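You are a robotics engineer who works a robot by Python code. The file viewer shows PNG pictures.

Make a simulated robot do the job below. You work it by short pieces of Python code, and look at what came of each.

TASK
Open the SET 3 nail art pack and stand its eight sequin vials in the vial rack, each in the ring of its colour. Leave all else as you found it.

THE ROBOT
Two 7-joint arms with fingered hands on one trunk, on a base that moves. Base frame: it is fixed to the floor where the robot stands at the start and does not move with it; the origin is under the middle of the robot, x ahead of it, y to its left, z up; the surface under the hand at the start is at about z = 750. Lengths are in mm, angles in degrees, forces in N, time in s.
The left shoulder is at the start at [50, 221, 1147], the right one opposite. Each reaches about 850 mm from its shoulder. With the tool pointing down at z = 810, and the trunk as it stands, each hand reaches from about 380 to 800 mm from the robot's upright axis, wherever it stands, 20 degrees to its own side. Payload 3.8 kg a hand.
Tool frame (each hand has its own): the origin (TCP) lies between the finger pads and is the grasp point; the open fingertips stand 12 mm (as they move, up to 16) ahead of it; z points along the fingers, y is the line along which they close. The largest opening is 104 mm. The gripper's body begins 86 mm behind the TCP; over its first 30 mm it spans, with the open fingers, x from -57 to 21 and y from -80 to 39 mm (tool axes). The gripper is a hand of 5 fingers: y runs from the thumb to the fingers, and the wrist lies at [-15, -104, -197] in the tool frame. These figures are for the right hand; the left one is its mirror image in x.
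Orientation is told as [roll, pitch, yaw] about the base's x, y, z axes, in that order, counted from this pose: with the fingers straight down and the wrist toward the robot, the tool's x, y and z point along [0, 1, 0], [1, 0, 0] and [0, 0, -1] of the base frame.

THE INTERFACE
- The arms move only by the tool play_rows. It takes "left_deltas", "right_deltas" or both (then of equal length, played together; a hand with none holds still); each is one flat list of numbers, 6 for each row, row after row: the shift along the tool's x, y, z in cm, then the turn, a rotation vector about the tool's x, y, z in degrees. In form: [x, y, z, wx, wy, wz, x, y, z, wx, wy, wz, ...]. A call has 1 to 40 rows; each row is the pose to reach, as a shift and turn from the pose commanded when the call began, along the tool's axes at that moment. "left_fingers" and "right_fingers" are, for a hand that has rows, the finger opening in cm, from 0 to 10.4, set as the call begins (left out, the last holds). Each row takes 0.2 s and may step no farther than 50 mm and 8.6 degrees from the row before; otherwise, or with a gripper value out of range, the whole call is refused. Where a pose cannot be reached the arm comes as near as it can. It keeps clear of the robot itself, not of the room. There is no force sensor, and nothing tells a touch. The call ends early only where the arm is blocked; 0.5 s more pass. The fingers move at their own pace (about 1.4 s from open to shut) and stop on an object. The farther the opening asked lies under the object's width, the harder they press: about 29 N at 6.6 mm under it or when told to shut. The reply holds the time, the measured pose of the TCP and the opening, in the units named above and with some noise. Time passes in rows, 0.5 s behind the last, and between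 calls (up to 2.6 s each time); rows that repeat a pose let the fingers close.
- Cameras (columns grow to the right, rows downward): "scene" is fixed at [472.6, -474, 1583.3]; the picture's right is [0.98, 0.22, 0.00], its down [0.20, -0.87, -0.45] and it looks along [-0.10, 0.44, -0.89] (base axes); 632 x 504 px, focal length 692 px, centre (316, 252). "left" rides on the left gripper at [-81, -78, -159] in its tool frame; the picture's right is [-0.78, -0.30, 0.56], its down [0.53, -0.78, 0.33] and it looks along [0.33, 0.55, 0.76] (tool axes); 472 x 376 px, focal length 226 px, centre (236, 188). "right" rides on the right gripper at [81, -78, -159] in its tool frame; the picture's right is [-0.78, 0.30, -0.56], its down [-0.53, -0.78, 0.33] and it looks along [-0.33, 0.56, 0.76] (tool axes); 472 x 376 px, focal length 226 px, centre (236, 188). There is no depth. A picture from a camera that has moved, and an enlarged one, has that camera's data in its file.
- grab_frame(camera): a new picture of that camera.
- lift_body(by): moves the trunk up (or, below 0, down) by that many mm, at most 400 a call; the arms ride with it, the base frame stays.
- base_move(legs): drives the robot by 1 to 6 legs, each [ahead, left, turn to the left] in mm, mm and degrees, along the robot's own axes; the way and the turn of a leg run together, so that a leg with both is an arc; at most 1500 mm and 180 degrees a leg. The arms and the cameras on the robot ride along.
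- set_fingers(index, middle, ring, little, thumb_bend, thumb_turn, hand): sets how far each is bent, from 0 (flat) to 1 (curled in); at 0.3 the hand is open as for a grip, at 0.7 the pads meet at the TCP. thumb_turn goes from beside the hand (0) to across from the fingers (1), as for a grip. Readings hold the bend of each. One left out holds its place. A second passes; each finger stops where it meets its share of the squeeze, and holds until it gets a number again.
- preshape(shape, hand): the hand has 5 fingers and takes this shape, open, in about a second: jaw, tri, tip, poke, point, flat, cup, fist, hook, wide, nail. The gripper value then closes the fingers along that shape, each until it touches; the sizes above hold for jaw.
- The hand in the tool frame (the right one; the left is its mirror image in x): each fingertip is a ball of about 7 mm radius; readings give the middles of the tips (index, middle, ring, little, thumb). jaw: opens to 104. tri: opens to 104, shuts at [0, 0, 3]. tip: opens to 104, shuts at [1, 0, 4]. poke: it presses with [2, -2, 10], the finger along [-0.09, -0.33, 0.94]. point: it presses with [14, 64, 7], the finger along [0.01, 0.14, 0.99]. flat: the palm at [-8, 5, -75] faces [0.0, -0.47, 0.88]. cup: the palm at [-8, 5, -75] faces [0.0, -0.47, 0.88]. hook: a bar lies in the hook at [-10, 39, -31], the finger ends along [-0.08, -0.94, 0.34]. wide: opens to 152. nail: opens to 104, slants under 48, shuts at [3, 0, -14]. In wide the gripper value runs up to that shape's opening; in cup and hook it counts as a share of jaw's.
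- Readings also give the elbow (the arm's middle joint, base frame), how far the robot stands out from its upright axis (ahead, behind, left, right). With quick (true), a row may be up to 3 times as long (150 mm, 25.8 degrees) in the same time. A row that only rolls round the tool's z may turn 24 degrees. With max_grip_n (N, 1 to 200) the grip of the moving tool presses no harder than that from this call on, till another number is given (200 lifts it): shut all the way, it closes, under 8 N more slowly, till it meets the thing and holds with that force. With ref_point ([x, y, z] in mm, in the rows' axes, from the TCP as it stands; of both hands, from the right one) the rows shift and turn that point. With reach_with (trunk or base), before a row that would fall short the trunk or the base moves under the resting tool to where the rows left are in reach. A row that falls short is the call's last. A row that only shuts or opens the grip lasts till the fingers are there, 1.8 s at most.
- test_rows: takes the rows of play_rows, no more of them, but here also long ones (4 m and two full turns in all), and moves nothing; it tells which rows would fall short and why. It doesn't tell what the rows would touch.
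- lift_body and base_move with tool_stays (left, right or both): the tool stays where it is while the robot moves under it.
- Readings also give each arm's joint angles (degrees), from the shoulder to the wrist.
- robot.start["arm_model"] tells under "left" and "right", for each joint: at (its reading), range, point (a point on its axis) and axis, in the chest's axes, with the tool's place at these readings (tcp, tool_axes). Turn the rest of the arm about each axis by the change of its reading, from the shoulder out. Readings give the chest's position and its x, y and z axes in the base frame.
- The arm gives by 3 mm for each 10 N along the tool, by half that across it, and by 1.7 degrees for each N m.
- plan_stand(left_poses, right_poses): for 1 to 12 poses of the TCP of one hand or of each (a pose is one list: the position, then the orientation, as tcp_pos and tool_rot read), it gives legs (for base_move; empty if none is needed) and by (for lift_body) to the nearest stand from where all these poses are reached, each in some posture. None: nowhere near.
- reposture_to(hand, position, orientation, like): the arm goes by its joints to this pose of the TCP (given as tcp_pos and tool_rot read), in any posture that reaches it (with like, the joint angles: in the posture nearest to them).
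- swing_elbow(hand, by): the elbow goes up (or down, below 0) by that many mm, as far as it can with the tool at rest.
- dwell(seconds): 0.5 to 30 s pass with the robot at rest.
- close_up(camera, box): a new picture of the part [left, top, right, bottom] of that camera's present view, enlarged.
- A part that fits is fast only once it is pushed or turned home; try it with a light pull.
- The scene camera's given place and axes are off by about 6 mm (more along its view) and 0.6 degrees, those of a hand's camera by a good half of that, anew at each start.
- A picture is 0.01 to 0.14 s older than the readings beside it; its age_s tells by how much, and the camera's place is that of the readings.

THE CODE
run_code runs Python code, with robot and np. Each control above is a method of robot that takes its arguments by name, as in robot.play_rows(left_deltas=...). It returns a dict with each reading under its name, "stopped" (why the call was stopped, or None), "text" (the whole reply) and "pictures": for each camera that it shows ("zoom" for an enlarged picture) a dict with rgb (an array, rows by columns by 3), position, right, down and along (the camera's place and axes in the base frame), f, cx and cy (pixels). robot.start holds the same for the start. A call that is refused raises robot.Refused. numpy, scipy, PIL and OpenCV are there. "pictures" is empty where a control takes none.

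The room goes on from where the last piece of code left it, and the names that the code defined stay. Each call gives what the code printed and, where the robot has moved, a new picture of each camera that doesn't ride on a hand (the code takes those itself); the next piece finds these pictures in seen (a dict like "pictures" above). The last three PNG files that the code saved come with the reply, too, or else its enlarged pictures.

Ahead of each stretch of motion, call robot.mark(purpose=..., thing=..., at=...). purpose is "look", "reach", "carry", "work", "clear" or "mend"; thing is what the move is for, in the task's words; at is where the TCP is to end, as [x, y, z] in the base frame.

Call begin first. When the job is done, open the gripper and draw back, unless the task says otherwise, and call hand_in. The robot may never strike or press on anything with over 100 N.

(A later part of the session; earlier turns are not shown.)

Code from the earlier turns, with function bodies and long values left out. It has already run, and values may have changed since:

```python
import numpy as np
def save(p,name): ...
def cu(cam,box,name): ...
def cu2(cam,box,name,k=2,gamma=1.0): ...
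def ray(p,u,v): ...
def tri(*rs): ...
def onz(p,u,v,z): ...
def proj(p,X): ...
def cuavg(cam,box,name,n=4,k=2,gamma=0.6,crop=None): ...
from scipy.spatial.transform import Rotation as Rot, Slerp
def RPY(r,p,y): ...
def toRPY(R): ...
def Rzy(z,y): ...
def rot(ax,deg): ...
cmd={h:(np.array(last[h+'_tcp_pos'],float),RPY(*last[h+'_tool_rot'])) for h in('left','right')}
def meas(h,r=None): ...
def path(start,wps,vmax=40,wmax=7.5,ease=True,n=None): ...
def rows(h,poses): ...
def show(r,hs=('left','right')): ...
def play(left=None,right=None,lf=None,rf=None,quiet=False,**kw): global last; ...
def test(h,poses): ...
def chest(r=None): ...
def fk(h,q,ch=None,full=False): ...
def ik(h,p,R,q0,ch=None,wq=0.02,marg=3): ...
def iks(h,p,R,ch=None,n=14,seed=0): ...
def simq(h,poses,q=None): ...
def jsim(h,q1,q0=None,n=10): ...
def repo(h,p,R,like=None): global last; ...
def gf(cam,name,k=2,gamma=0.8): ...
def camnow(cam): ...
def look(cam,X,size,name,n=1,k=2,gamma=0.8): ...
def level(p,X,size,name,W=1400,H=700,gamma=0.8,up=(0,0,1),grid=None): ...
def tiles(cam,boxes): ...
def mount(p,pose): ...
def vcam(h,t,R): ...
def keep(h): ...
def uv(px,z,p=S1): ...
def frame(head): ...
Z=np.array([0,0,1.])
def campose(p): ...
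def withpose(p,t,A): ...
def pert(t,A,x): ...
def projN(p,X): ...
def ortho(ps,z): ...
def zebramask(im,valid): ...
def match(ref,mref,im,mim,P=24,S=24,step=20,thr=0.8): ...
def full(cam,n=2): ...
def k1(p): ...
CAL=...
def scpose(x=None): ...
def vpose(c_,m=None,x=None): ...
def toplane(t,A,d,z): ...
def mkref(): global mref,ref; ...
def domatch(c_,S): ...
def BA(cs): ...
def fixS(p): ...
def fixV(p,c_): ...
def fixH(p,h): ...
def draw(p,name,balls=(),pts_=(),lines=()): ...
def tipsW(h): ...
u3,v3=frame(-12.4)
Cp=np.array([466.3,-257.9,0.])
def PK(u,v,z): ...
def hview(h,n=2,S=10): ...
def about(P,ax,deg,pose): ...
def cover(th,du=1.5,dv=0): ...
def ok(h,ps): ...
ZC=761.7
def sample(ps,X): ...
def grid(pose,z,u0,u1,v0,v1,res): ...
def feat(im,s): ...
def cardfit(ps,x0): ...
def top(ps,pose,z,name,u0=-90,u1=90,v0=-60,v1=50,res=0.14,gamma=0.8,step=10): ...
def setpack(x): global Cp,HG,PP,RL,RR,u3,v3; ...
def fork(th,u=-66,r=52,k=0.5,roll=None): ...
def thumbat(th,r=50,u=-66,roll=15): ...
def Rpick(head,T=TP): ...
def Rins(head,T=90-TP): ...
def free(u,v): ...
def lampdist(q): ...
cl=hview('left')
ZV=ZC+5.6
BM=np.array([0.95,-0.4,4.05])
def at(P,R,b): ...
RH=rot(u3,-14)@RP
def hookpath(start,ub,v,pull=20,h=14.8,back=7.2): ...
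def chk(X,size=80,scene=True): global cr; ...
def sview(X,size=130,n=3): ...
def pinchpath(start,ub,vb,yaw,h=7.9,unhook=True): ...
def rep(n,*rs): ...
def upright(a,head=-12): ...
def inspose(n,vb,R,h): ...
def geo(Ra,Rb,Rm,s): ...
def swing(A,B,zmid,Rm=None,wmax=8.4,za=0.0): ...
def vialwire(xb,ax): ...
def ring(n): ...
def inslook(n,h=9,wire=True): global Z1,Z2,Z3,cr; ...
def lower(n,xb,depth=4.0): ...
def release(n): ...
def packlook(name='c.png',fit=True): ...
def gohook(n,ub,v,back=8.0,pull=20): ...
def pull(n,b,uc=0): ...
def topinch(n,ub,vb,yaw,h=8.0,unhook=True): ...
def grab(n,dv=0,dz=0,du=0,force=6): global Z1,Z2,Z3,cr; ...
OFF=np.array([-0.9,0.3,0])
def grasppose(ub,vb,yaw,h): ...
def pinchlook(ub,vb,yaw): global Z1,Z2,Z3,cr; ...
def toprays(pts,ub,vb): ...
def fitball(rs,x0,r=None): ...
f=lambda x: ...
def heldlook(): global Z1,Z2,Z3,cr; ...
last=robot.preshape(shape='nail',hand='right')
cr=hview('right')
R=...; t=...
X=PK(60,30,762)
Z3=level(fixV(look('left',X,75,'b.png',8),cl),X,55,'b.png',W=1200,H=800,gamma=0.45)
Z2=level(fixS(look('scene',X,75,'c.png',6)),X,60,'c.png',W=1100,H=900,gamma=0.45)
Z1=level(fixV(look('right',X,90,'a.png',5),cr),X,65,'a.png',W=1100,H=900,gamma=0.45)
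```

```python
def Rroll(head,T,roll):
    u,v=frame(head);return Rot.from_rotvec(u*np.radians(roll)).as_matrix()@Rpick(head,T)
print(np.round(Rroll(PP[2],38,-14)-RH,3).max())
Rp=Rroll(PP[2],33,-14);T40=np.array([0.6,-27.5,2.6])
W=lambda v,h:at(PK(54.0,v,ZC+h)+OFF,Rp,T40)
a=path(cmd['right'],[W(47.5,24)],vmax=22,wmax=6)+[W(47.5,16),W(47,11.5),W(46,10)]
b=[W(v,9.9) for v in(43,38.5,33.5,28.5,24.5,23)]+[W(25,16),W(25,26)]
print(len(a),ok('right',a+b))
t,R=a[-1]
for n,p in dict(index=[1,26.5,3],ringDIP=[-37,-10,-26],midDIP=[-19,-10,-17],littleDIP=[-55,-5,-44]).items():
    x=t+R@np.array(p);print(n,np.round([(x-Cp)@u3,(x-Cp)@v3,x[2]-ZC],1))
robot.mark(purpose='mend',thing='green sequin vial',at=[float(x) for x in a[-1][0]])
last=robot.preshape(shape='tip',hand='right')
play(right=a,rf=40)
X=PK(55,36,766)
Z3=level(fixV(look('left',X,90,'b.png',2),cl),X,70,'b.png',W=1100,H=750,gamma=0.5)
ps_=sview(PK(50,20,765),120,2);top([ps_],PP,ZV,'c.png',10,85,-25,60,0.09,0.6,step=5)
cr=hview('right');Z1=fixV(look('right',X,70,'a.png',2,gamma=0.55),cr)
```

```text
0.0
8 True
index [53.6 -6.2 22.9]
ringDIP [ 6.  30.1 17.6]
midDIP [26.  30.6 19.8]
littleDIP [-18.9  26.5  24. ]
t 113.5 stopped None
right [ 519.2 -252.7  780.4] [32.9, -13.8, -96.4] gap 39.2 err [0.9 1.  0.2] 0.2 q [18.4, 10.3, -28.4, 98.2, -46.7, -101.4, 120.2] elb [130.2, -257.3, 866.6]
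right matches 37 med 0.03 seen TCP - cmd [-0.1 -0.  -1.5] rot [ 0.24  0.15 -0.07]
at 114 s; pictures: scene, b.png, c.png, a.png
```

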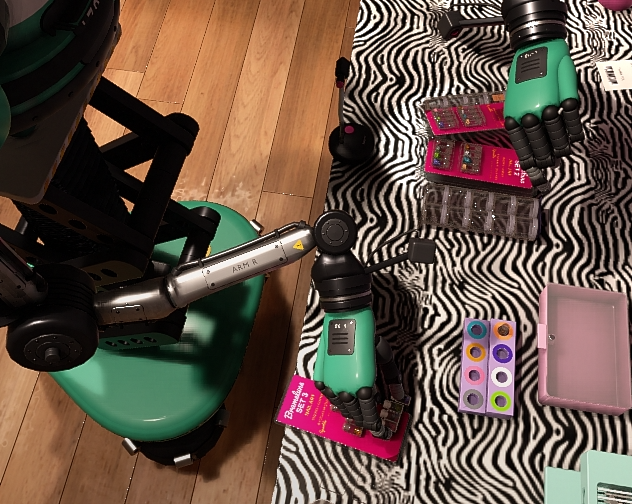

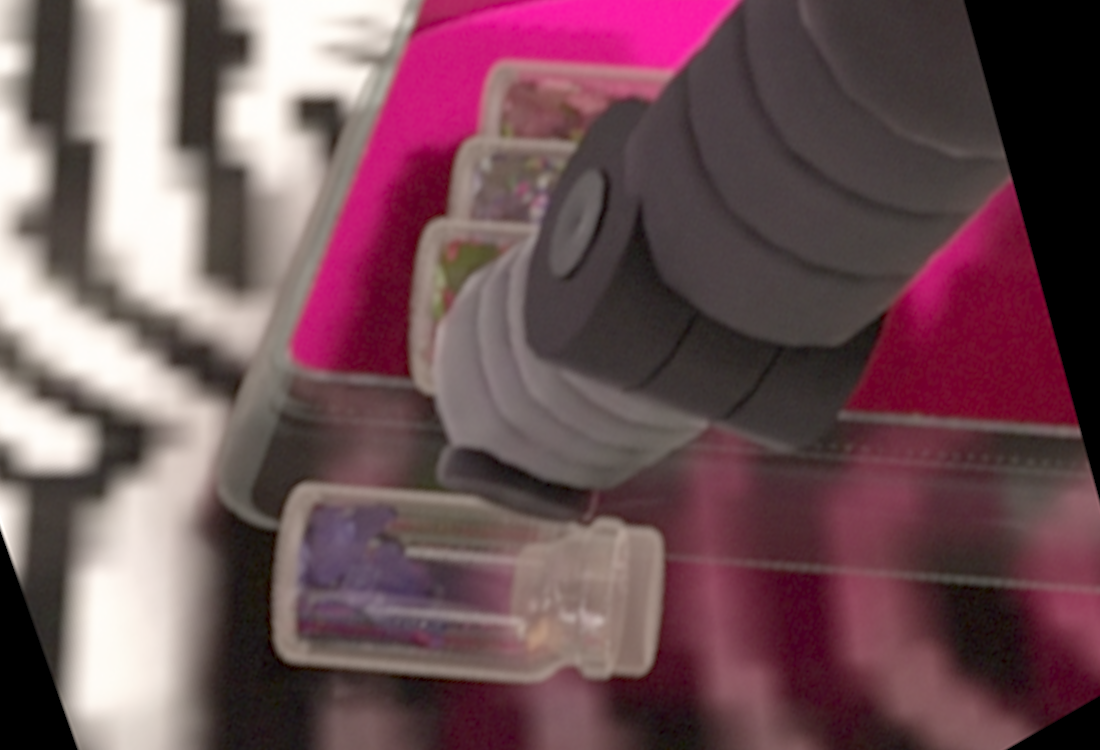

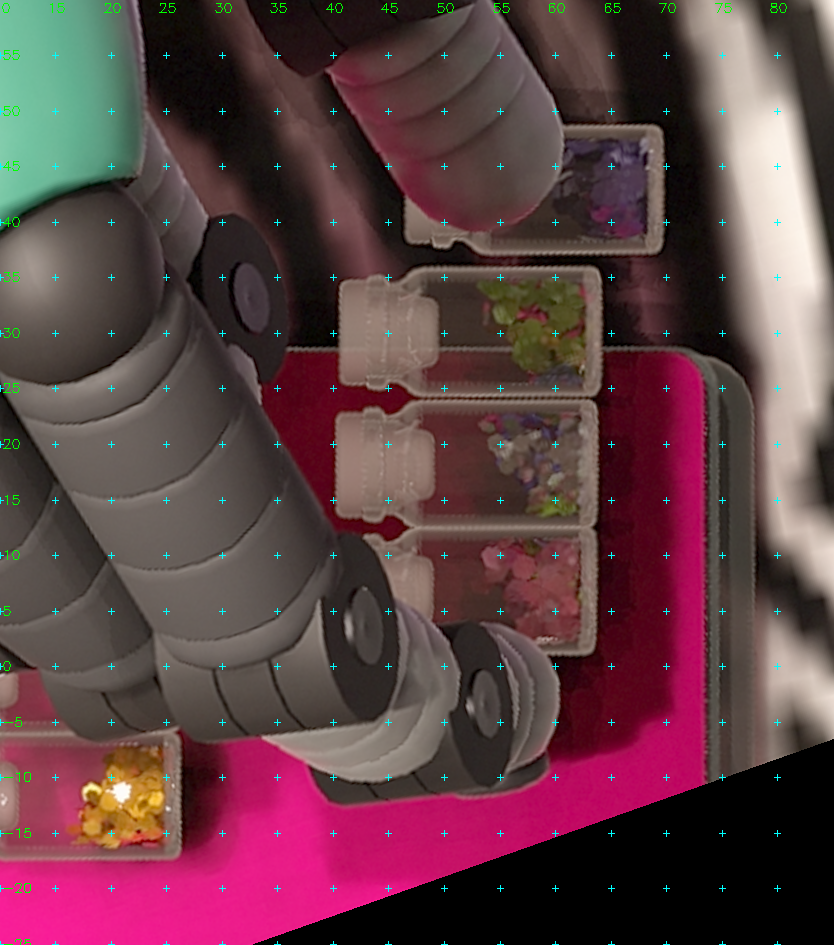

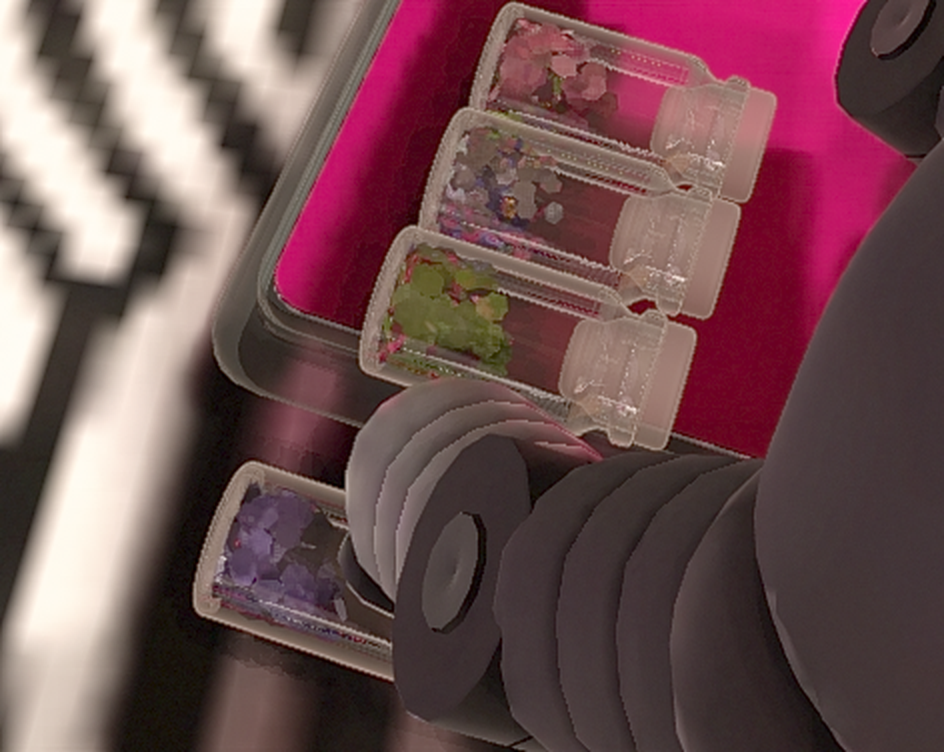

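```python
W=lambda v,h:at(PK(55.0,v,ZC+h)+OFF,Rp,T40)
b=[W(v,11.4) for v in(43.5,39.5,35,30.5,26.5,24)]+[W(25.5,17),W(26,26)]
assert ok('right',b)
robot.mark(purpose='mend',thing='green sequin vial',at=[float(x) for x in b[-1][0]])
play(right=b)
X=PK(45,10,766)
Z3=level(fixV(look('left',X,130,'b.png',2),cl),X,110,'b.png',W=1100,H=750,gamma=0.5)
ps_=sview(PK(35,10,765),160,2);top([ps_],PP,ZV,'c.png',-25,85,-35,60,0.1,0.6,step=5)
cr=hview('right');Z1=fixV(look('right',X,110,'a.png',2,gamma=0.55),cr)
```

```text
t 115.7 stopped None
right [ 516.8 -274.7  793.6] [32.9, -13.9, -96.5] gap 39.2 err [-0.3 -1.  -2.6] 0.2 q [17.5, 12.3, -25.9, 101.9, -45.4, -101.4, 117.3] elb [124.2, -270.4, 866.5]
right matches 45 med 0.02 seen TCP - cmd [-0.4 -0.4 -2.8] rot [ 0.27  0.16 -0.08]
at 116 s; pictures: scene, b.png, c.png, a.png
```

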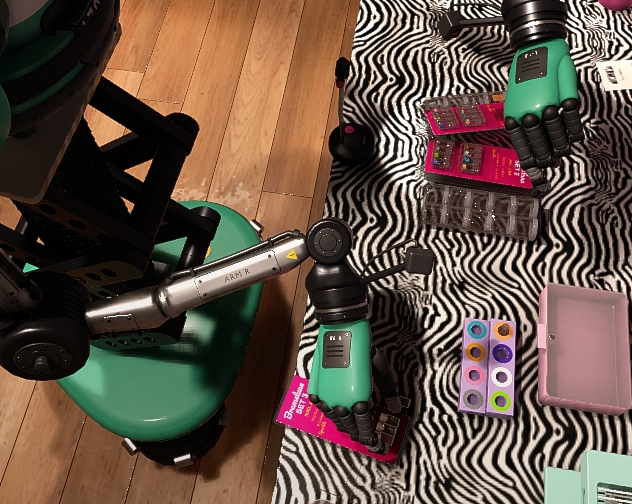

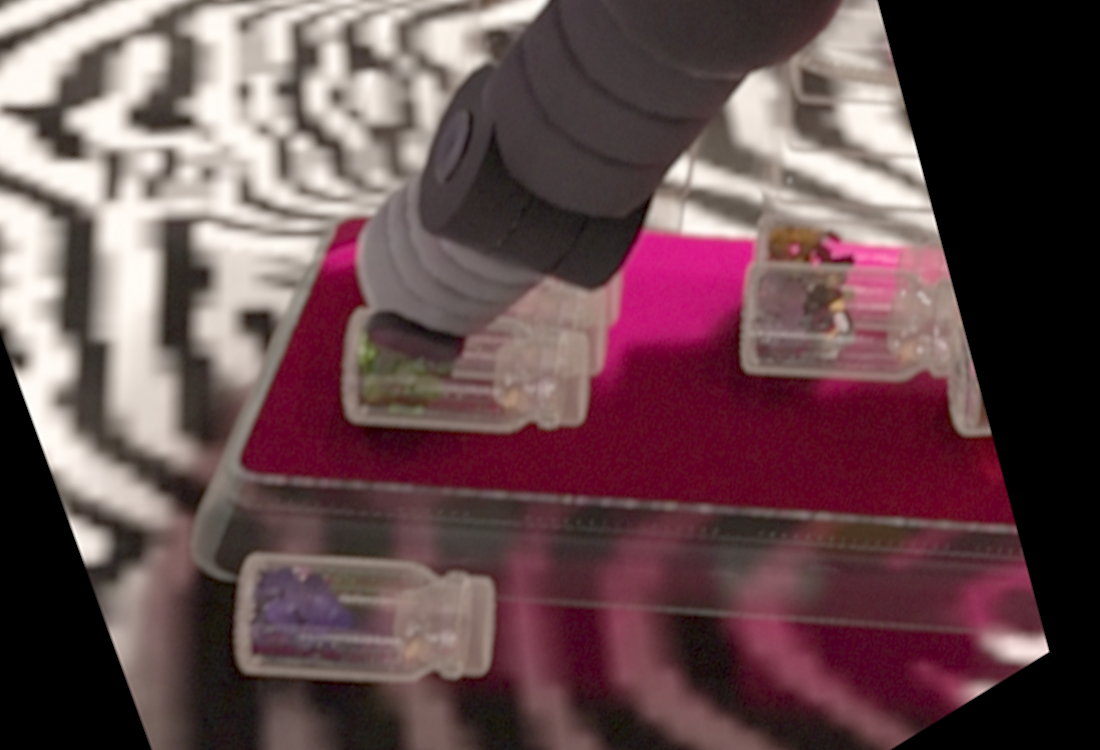

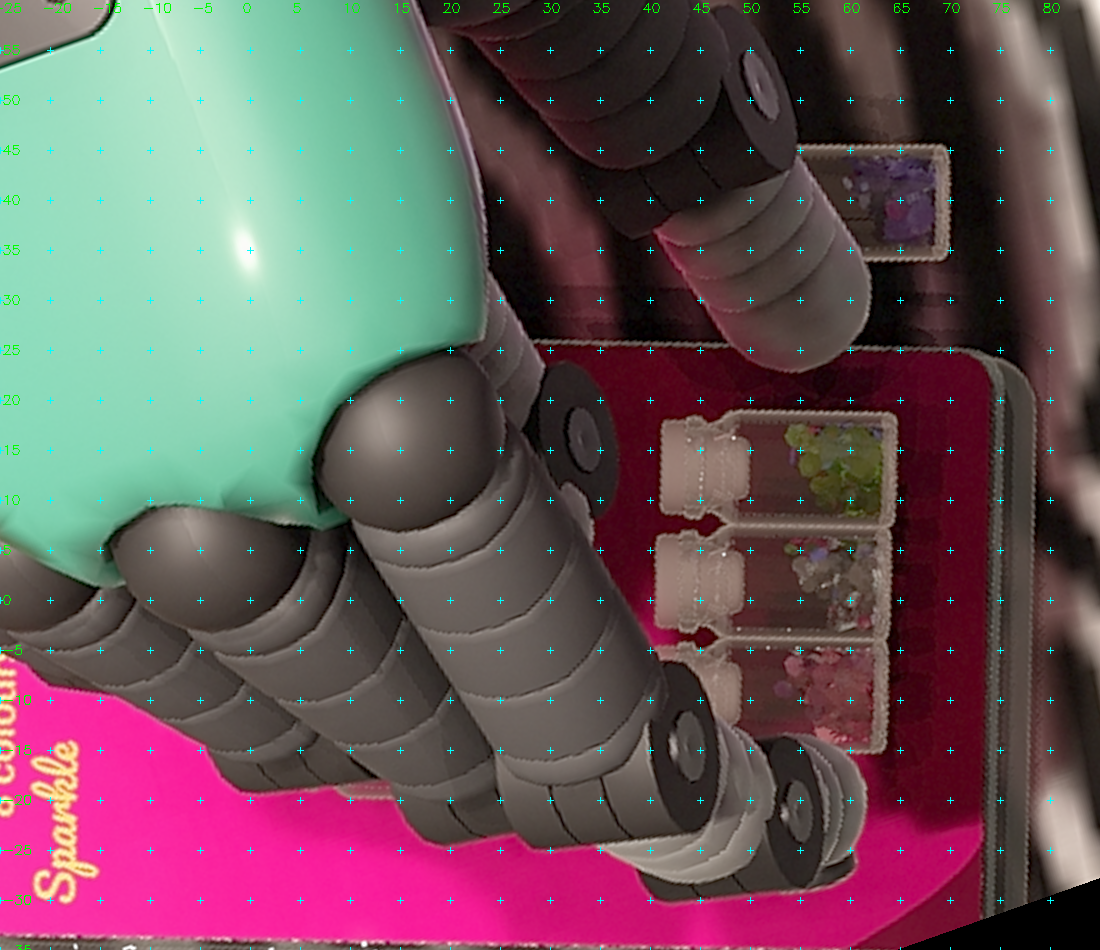

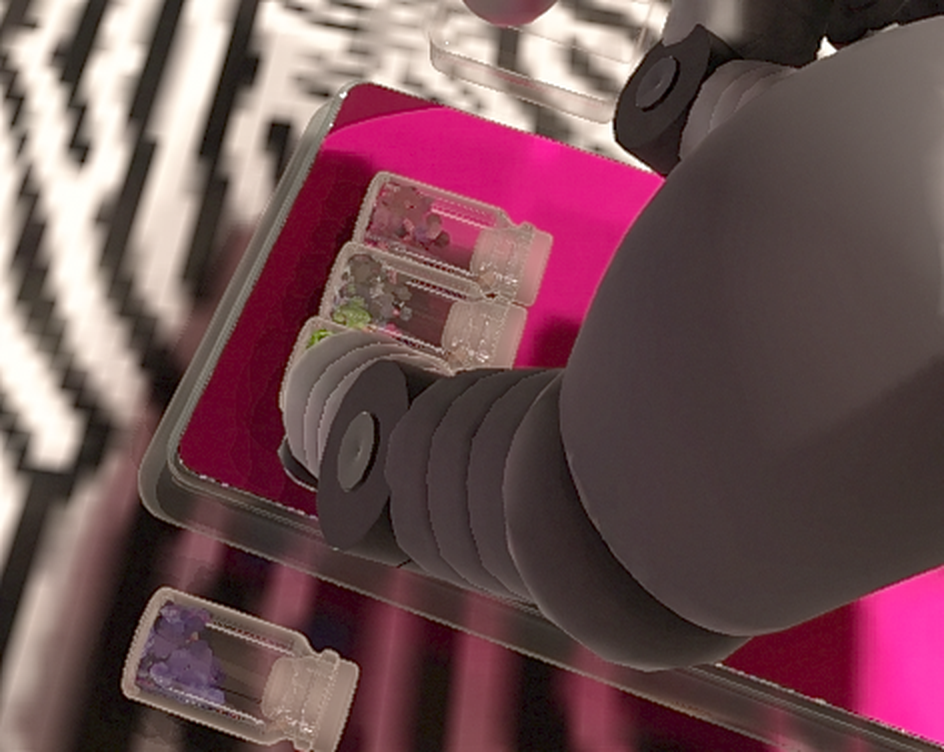

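```python
GD=12.4;ROLL=-1.5;TP=38
def grasppose(ub,vb,yaw,h,hy=None,z0=None):
    d=np.array([np.cos(np.radians(yaw)),np.sin(np.radians(yaw))])
    return at(PK(ub-GD*d[0],vb-GD*d[1],(ZC if z0 is None else z0)+h)+OFF,Rroll(PP[2]+(yaw if hy is None else hy),TP,ROLL),BM)
t,R=cmd['right'];B=grasppose(4.2,8.2,10,23,hy=7)
mid=((t+B[0])/2+Z*5,geo(R,B[1],R,0.5) if False else R@Rot.from_rotvec(Rot.from_matrix(R.T@B[1]).as_rotvec()*0.5).as_matrix())
a=path(cmd['right'],[mid,B],vmax=22,wmax=6)
assert ok('right',a)
robot.mark(purpose='reach',thing='teal sequin vial',at=[float(x) for x in a[-1][0]])
play(right=a,rf=18)
ps_=sview(PK(0,0,765),175,3);print('card',cardfit([ps_],PP),PP)
ps_=sview(PK(-4,5,765),100,3);top([ps_],PP,ZV,'c.png',-30,30,-25,30,0.06,0.55,step=5)
```

```text
t 117.0 stopped None
right [ 452.4 -261.4  786.1] [38.0, -1.5, -89.5] gap 16.7 err [-1.4 -0.3 -1.2] 0.1 q [-1.2, 18.8, -21.5, 122.7, -36.7, -92.3, 122.3] elb [29.3, -305.6, 864.1]
card (array([ 448.88203119, -274.47091544,  -23.05055786]), np.float64(0.3686762750148773)) [ 465.25 -267.9    -6.36]
at 117 s; pictures: scene, c.png
```

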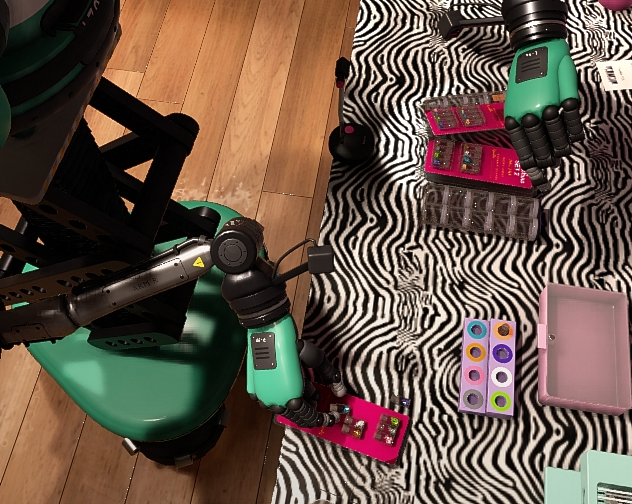

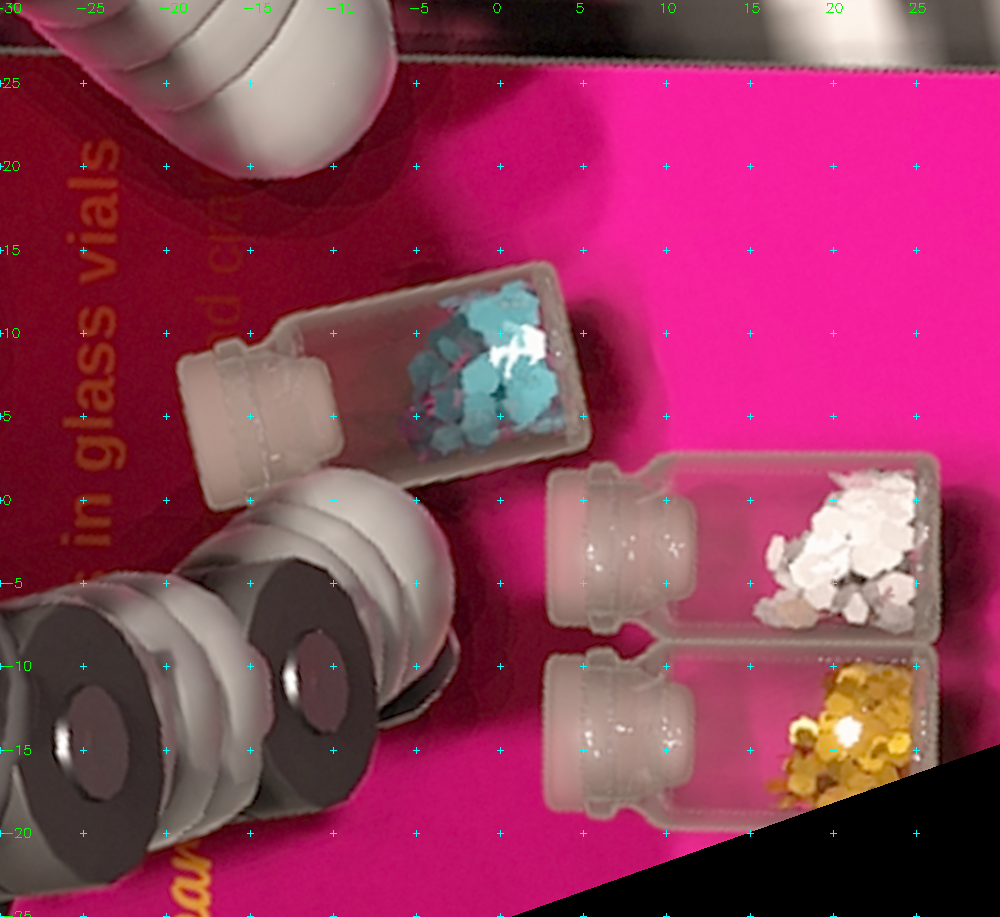

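```python
OFF=np.array([0.0,0.2,0])
ub,vb,yaw=4.3,8.75,12.7
a=[grasppose(ub,vb,yaw,h,hy=y) for h,y in((19,8.5),(13.5,10),(9.5,10.5))]
assert ok('right',a)
robot.mark(purpose='reach',thing='teal sequin vial',at=[float(x) for x in a[-1][0]])
play(right=a)
pinchlook(ub,vb,yaw)
```

```text
t 117.9 stopped None
right [ 454.6 -261.1  774.2] [38.0, -1.5, -85.9] gap 17.2 err [-0.4  0.3  0.4] 0.0 q [-2.5, 21.2, -21.4, 122.0, -34.6, -88.2, 122.7] elb [26.3, -317.8, 870.4]
right matches 77 med 0.02 seen TCP - cmd [ 0.2  0.8 -0.9] rot [-0.06  0.06 -0.05]
index [-4.5 -8.9  9.5] thumb [-11.   23.6   8.7] apart 33.1 gap 17.2
at 118 s; pictures: scene, b.png, c.png, a.png
```

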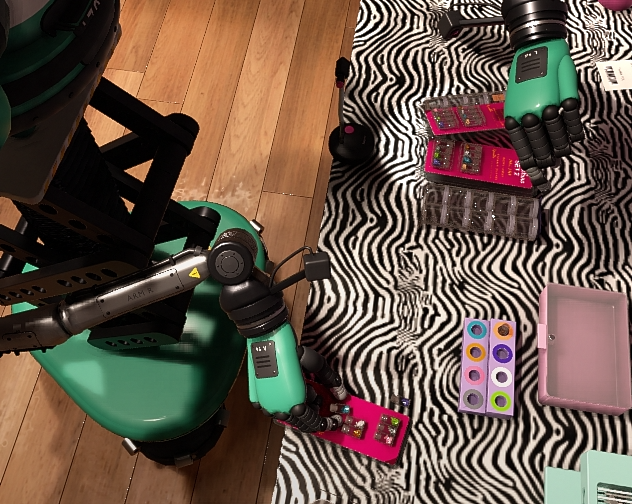

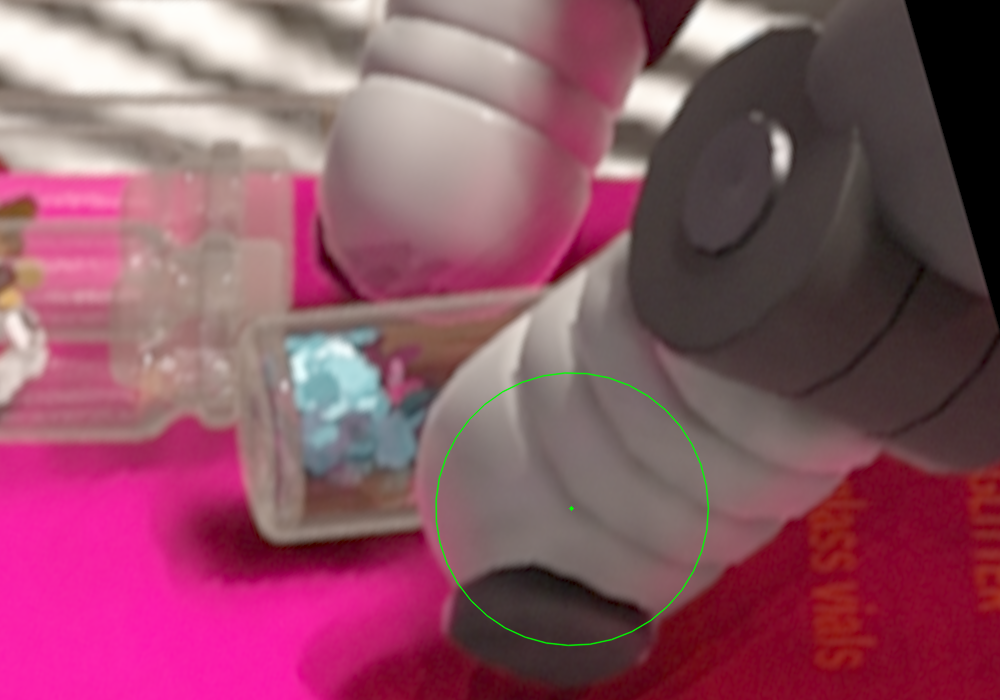

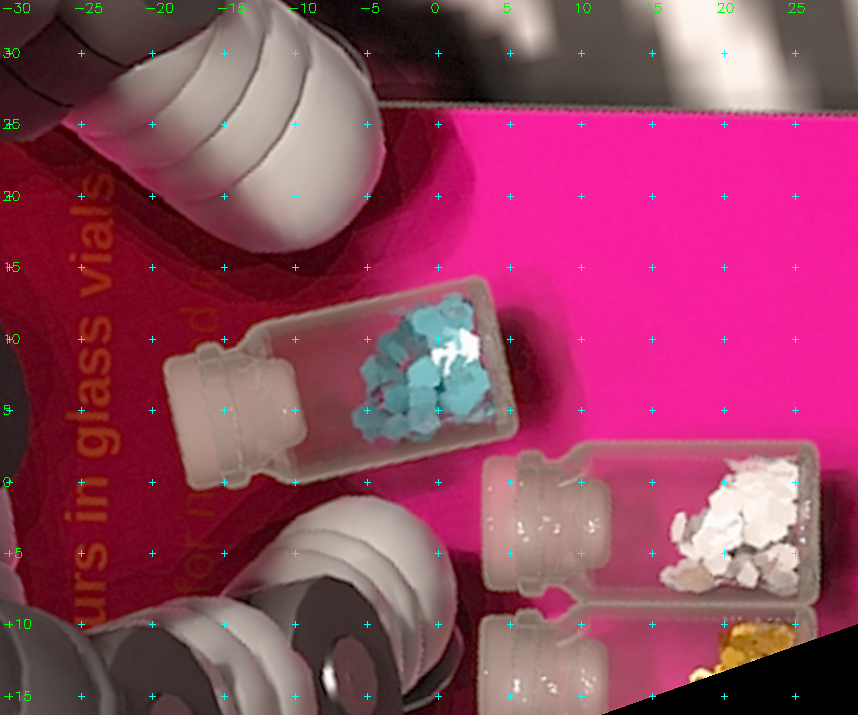

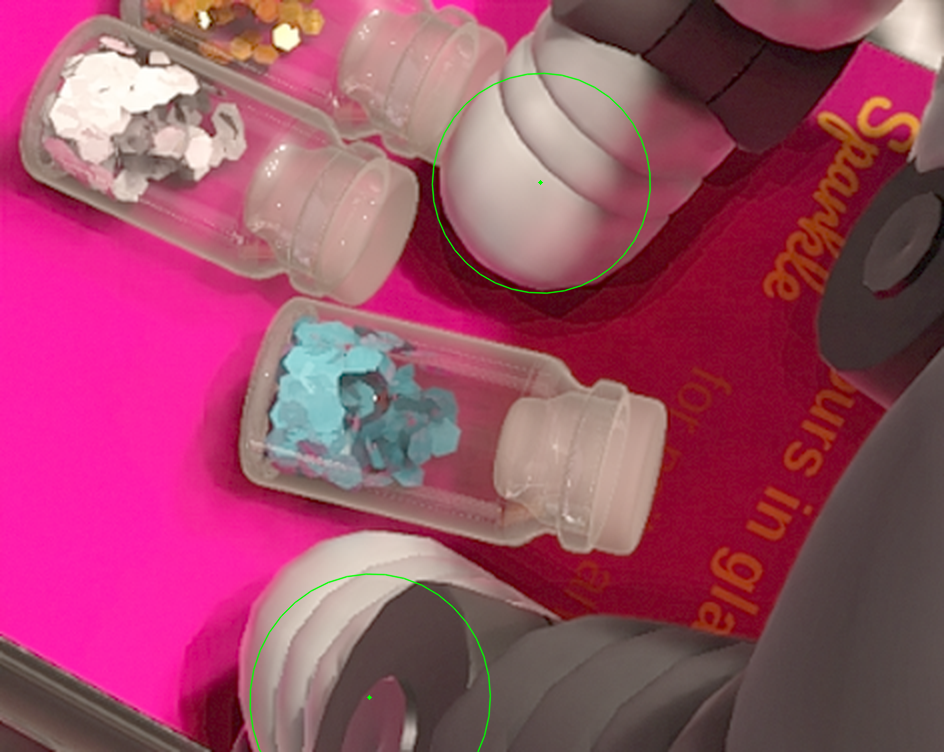

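```python
def grab(n,down=3.7,dv=0,du=0,force=4,extra=0.4,mk='reach'):
    t,R=cmd['right'];t=t+v3*dv+u3*du
    robot.mark(purpose=mk,thing=n+' sequin vial',at=[float(x) for x in t-Z*(down+extra)])
    play(right=[(t-Z*down*0.65,R),(t-Z*down,R)])
    t=t-Z*(down+extra)
    play(right=[(t,R)]*3,rf=0,max_grip_n=force)
    f=np.array(last['right_fingertips']);print(f[0],f[4],np.linalg.norm(f[0]-f[4]).round(1),last['right_bend'])
    robot.mark(purpose='carry',thing=n+' sequin vial',at=[float(x) for x in t+Z*26])
    play(right=[(t+Z*z,R) for z in(4,12,20,26)])
    f=np.array(last['right_fingertips']);print(f[0],f[4],np.linalg.norm(f[0]-f[4]).round(1),last['right_bend'])
    heldlook()
grab('teal',mk='mend')
```

```text
t 119.0 stopped None
right [ 455.6 -260.1  773.4] [38.2, -1.3, -85.8] gap 18.8 err [0.6 1.3 3.3] 0.3 q [-2.6, 21.1, -21.3, 121.8, -34.6, -87.7, 122.9] elb [25.4, -317.6, 867.8]
t 120.7 stopped None
right [ 455.1 -260.8  772.6] [38.3, -1.5, -85.8] gap 2.7 err [0.1 0.6 2.9] 0.3 q [-2.5, 21.0, -21.3, 121.7, -34.7, -87.7, 122.9] elb [28.0, -316.1, 870.5]
[ 1.1 10.3  4.2] [  2.7 -10.7   3.1] 21.1 [0.66, 0.98, 0.99, 1.0, 0.69, 1.0]
t 122.0 stopped None
right [ 456.7 -260.8  795.2] [37.9, -1.5, -85.9] gap 0.2 err [ 1.7  0.6 -0.5] 0.1 q [-1.5, 20.7, -20.4, 125.0, -33.9, -90.8, 119.5] elb [32.9, -314.6, 870.0]
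[0.7 5.5 5. ] [ 0.  -5.8  4.3] 11.3 [0.67, 0.93, 0.95, 0.96, 0.7, 1.0]
right matches 59 med 0.03 seen TCP - cmd [ 1.4 -0.2 -1. ] rot [-0.01  0.14 -0.07]
at 122 s; pictures: scene, a.png, b.png, c.png
```

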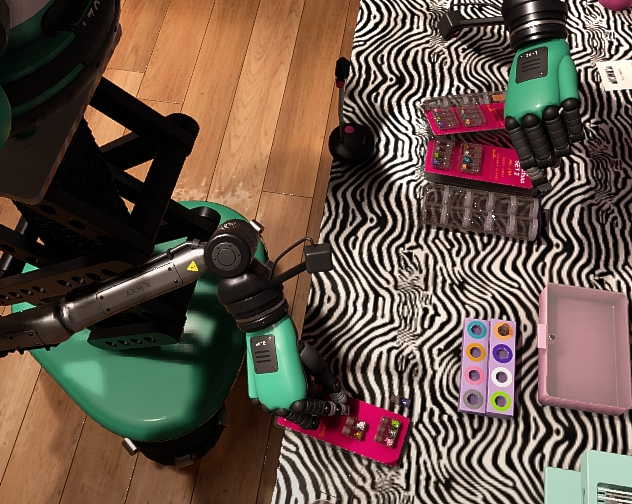

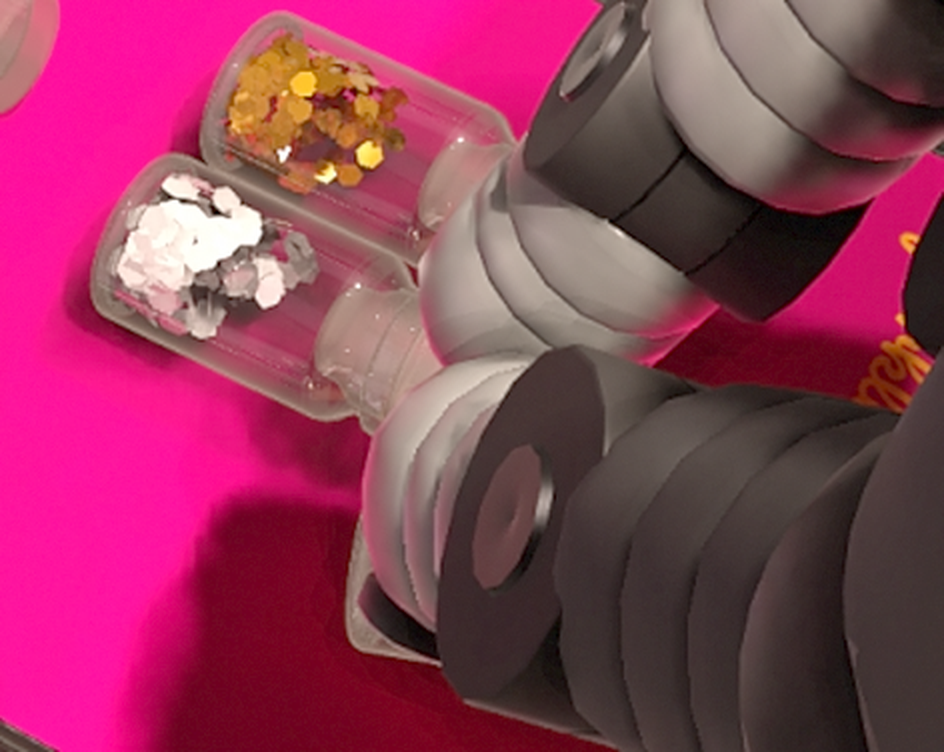

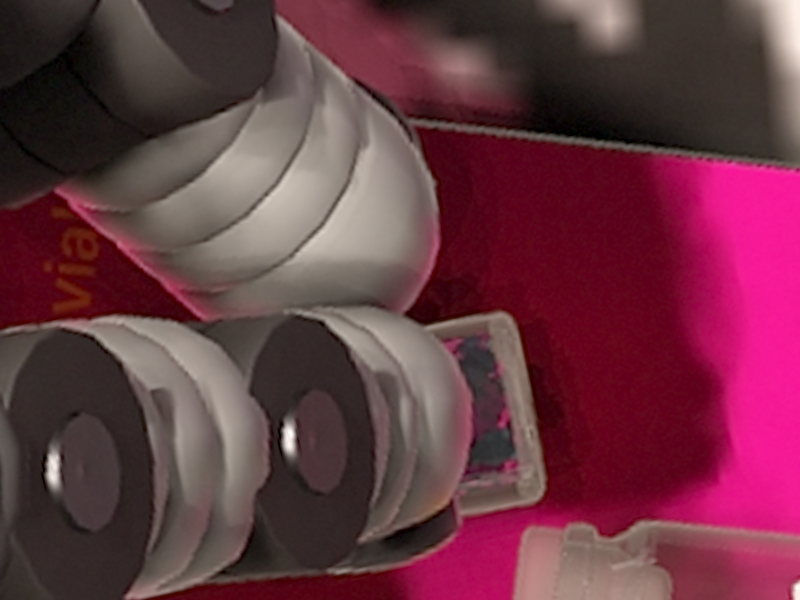

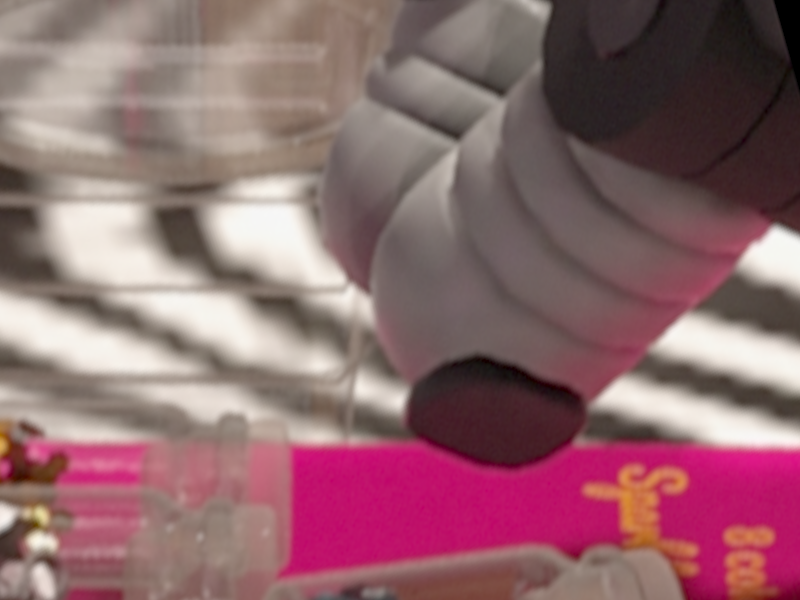

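```python
ps_=sview(PK(25,5,765),175,4);top([ps_],PP,ZV,'c.png',-30,85,-40,55,0.095,0.6,step=5)
X=PK(10,15,764);Z3=level(fixV(look('left',X,110,'b.png',3),cl),X,90,'b.png',W=1100,H=700,gamma=0.5)
```

```text
at 122 s; pictures: c.png, b.png
```

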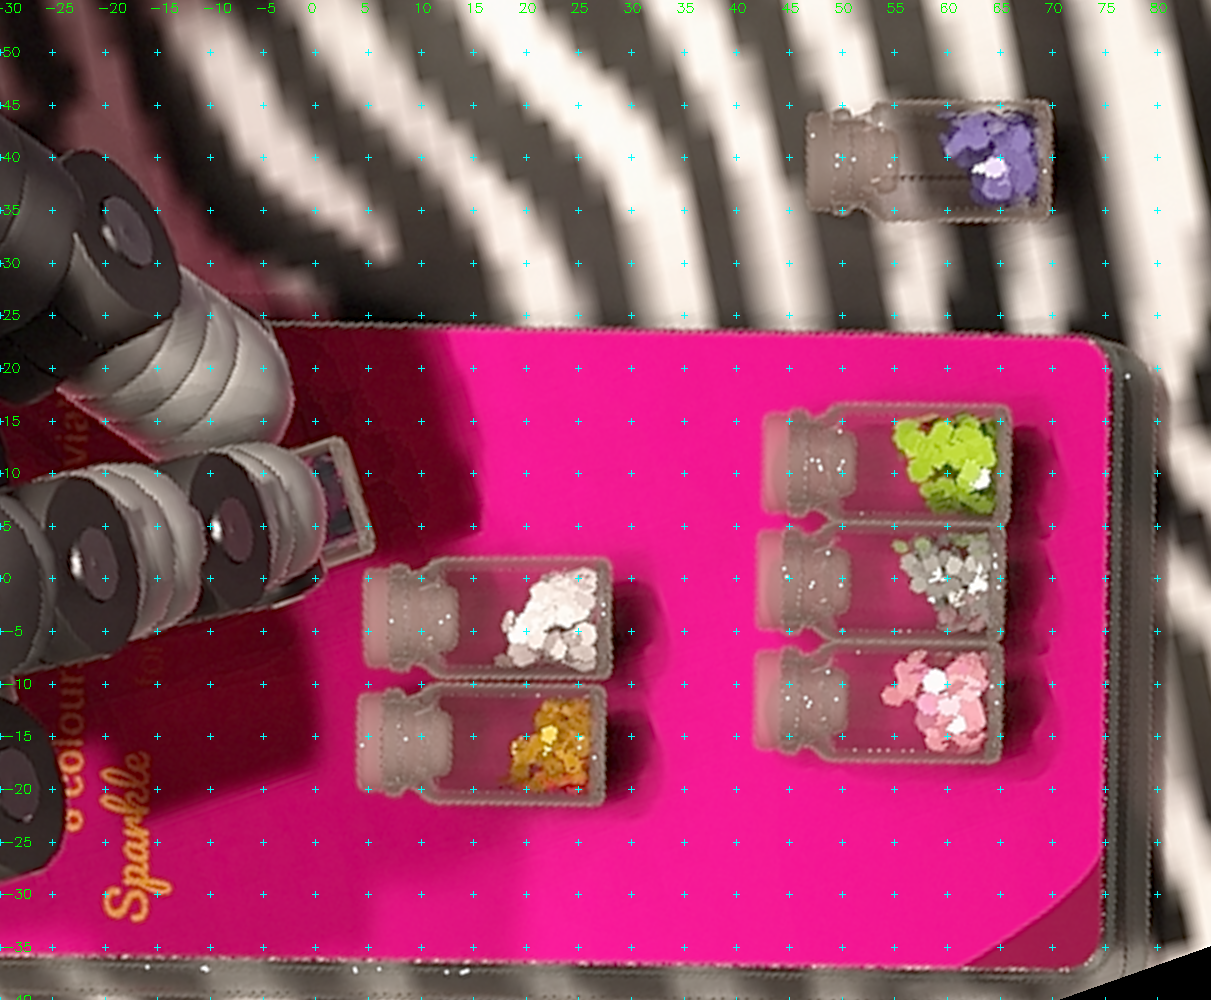

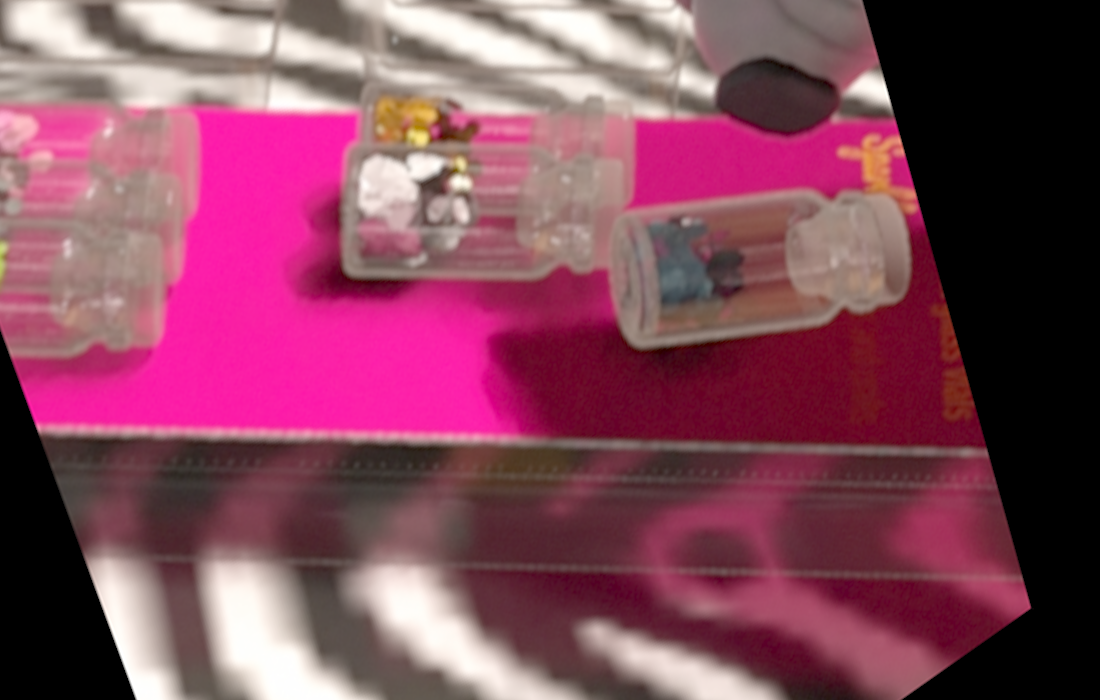

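```python
c=PK(1.7,-4.55,0);setpack(np.array([c[0],c[1],PP[2]-1.1]))
VE=30.3;GD=13.0
I16=np.array([1.4,15.0,2.6]);T16=np.array([1.0,-15.3,2.0]);M16=(I16+T16)/2
SAG=np.array([-0.4,0.0,1.0])
def edgepath(ub,vb,yaw,hy0=None,hy1=None,rho=-19.,vf=None,hi=10.4):
    """start pose round the vial, and the rows that roll it to the card's edge"""
    hy0=yaw if hy0 is None else hy0;hy1=yaw if hy1 is None else hy1;vf=VE-0.3 if vf is None else vf
    c,s=np.cos(np.radians(yaw)),np.sin(np.radians(yaw));P0=np.array([ub-GD*c,vb-GD*s]);nn=np.array([-s,c])
    D=(vf-P0[1])/c;P1=P0+nn*D
    dirv=lambda y:np.array([-np.sin(np.radians(y)),np.cos(np.radians(y))])
    I0=P0-dirv(hy0)*15.2;I1=P1-dirv(hy1)*15.15*np.cos(np.radians(rho));h1=5.65+15.15*np.sin(np.radians(-rho))
    L=np.linalg.norm(I1-I0)
    def pose(f):
        I=I0+(I1-I0)*f;rem=L*(1-f);g=np.clip(1-rem/10.5,0,1)
        return at(PK(I[0],I[1],ZC+hi+(h1-hi)*g)+SAG,Rroll(PP[2]+hy0+(hy1-hy0)*f,TP,rho*g),I16)
    rems=[7.5,4.5,1.8,0.];r=10.5;pre=[]
    k=max(int(np.ceil((L-10.5)/5.5)),0)
    pre=list(np.linspace(L,10.5,k+1)[1:]) if k else []
    return pose(0),[pose(1-x/L) for x in pre+rems if x<L]
ub,vb,yaw=2.2,12.65,17.5
S,b=edgepath(ub,vb,yaw,hy0=12,hy1=15)
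up=lambda P,z:(P[0]+Z*z,P[1])
a=path(cmd['right'],[up(S,14)],n=2,ease=False)+[up(S,7),up(S,2),S]
print(len(a),len(b),ok('right',a+b))
for t,R in [S]+b:
    print([np.round([(x-Cp)@u3,(x-Cp)@v3,x[2]-ZC],1) for x in(t+R@I16,t+R@T16,t+R@np.array([-34,-8,-28]))])
robot.mark(purpose='mend',thing='teal sequin vial',at=[float(x) for x in S[0]])
play(right=a,rf=16)
pinchlook(ub,vb,yaw)
```

```text
5 7 True
[array([-7.4, -6.2, 11.4]), array([-14.4,  23.3,  11.6]), array([-57.9,   6.6,  13.7])]
[array([-8.6, -2.1, 11.4]), array([-15.8,  27.3,  11.6]), array([-59.2,  10.2,  13.7])]
[array([-9.7,  1.9, 11.4]), array([-17.2,  31.3,  11.6]), array([-60.4,  13.8,  13.7])]
[array([-10.8,   6. ,  11.4]), array([-18.6,  35.3,  11.6]), array([-61.6,  17.3,  13.7])]
[array([-11.6,   8.9,  11.5]), array([-19.6,  38. ,   8.8]), array([-62.5,  20. ,  11.6])]
[array([-12.4,  11.8,  11.5]), array([-20.5,  40.5,   6. ]), array([-63.4,  22.4,   9.4])]
[array([-13.1,  14.4,  11.6]), array([-21.2,  42.5,   3.5]), array([-64.1,  24.5,   7.5])]
[array([-13.6,  16.1,  11.6]), array([-21.7,  43.7,   1.9]), array([-64.6,  25.8,   6.3])]
t 123.5 stopped None
right [ 453.9 -263.2  773.2] [38.0, 0.0, -85.5] gap 12.2 err [-0.5 -0.2 -1.1] 0.0 q [-3.4, 21.5, -20.1, 122.9, -32.8, -87.1, 122.4] elb [22.3, -321.0, 869.1]
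right matches 76 med 0.02 seen TCP - cmd [ 0.2  0.3 -1.3] rot [-0.16 -0.16  0.04]
index [-6.5 -4.7  9.1] thumb [-14.8  24.3   8.7] apart 30.2 gap 12.2
at 123 s; pictures: scene, b.png, c.png, a.png
```

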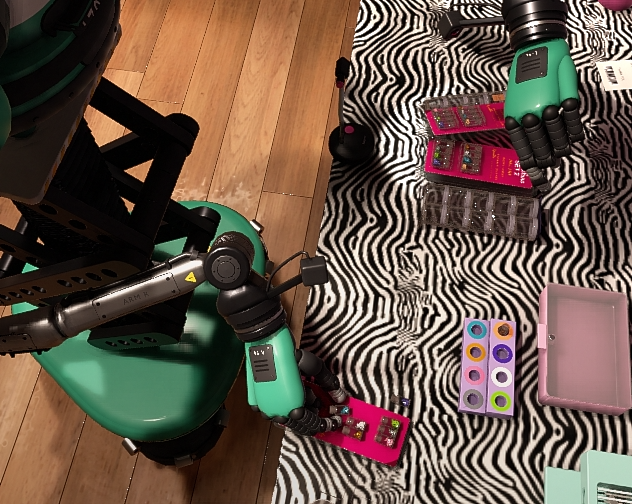

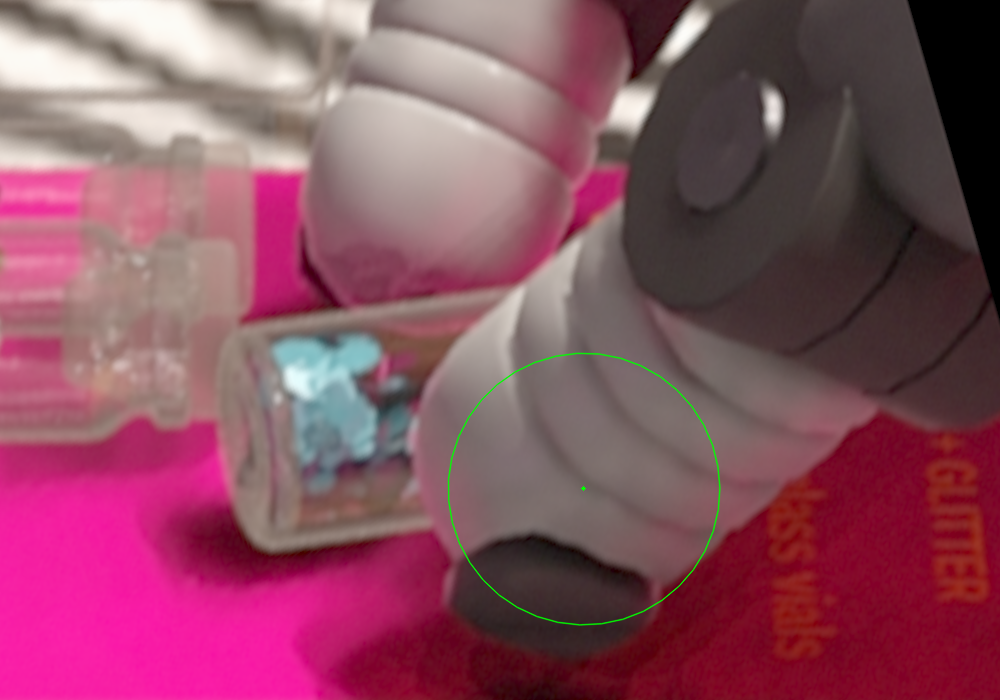

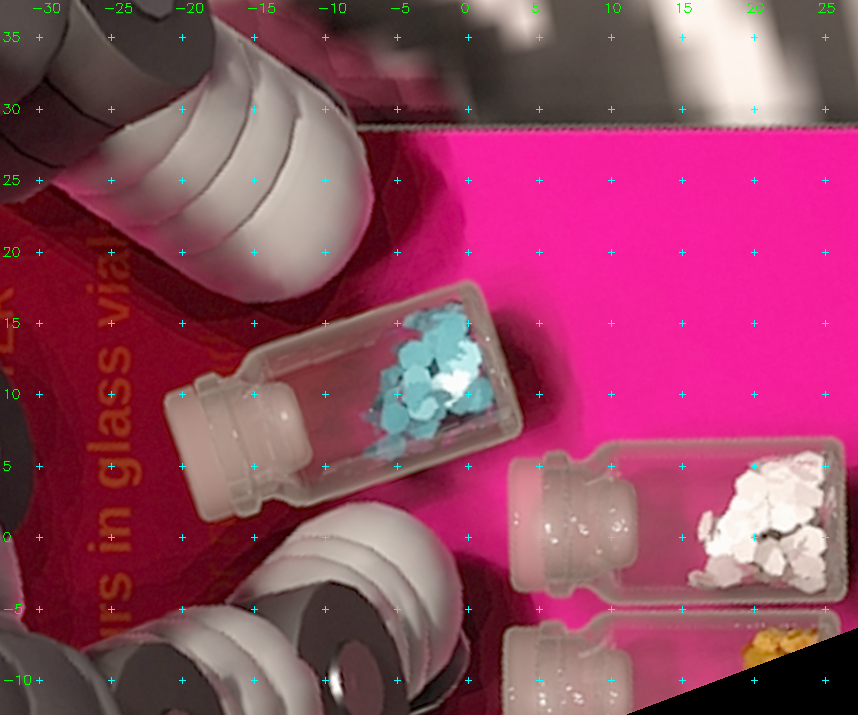

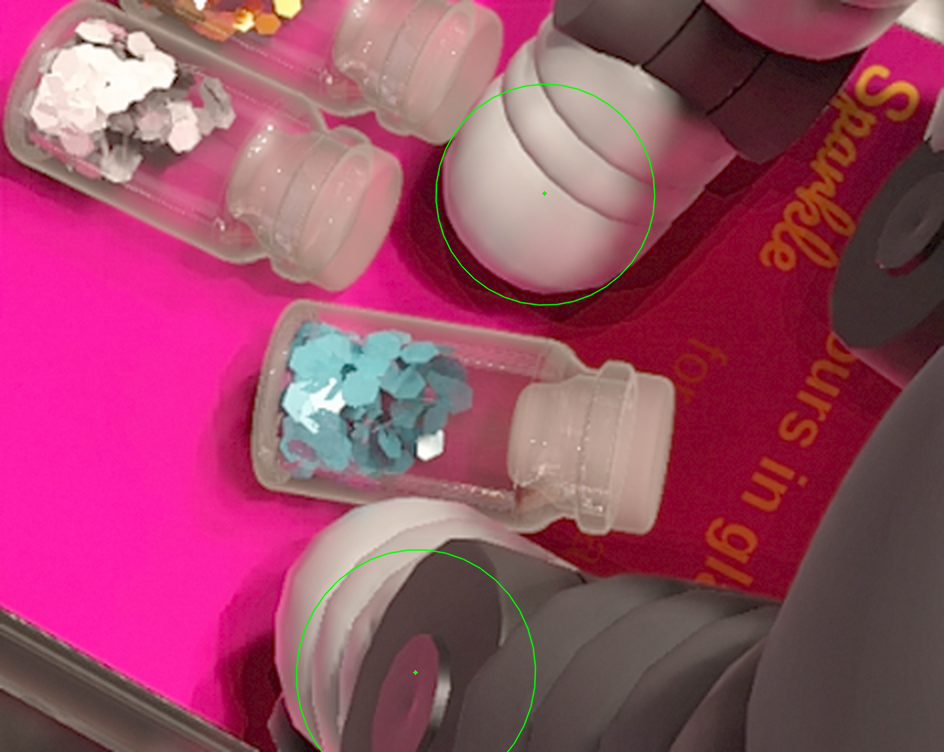

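```python
robot.mark(purpose='work',thing='teal sequin vial',at=[float(x) for x in b[-1][0]])
play(right=b)
pinchlook(-4,30,yaw)
```

```text
t 125.4 stopped None
right [ 451.3 -240.2  769.7] [38.1, -19.2, -82.4] gap 13.7 err [0.8 0.6 0.2] 0.2 q [0.1, 21.2, -33.2, 114.9, -53.7, -90.7, 123.2] elb [37.6, -312.1, 867.1]
right matches 92 med 0.02 seen TCP - cmd [ 0.8 -0.1 -1.4] rot [-0.3  -0.1   0.11]
index [-11.8  15.3   9.5] thumb [-21.3  43.7  -1.3] apart 31.8 gap 13.7
at 125 s; pictures: scene, b.png, c.png, a.png
```

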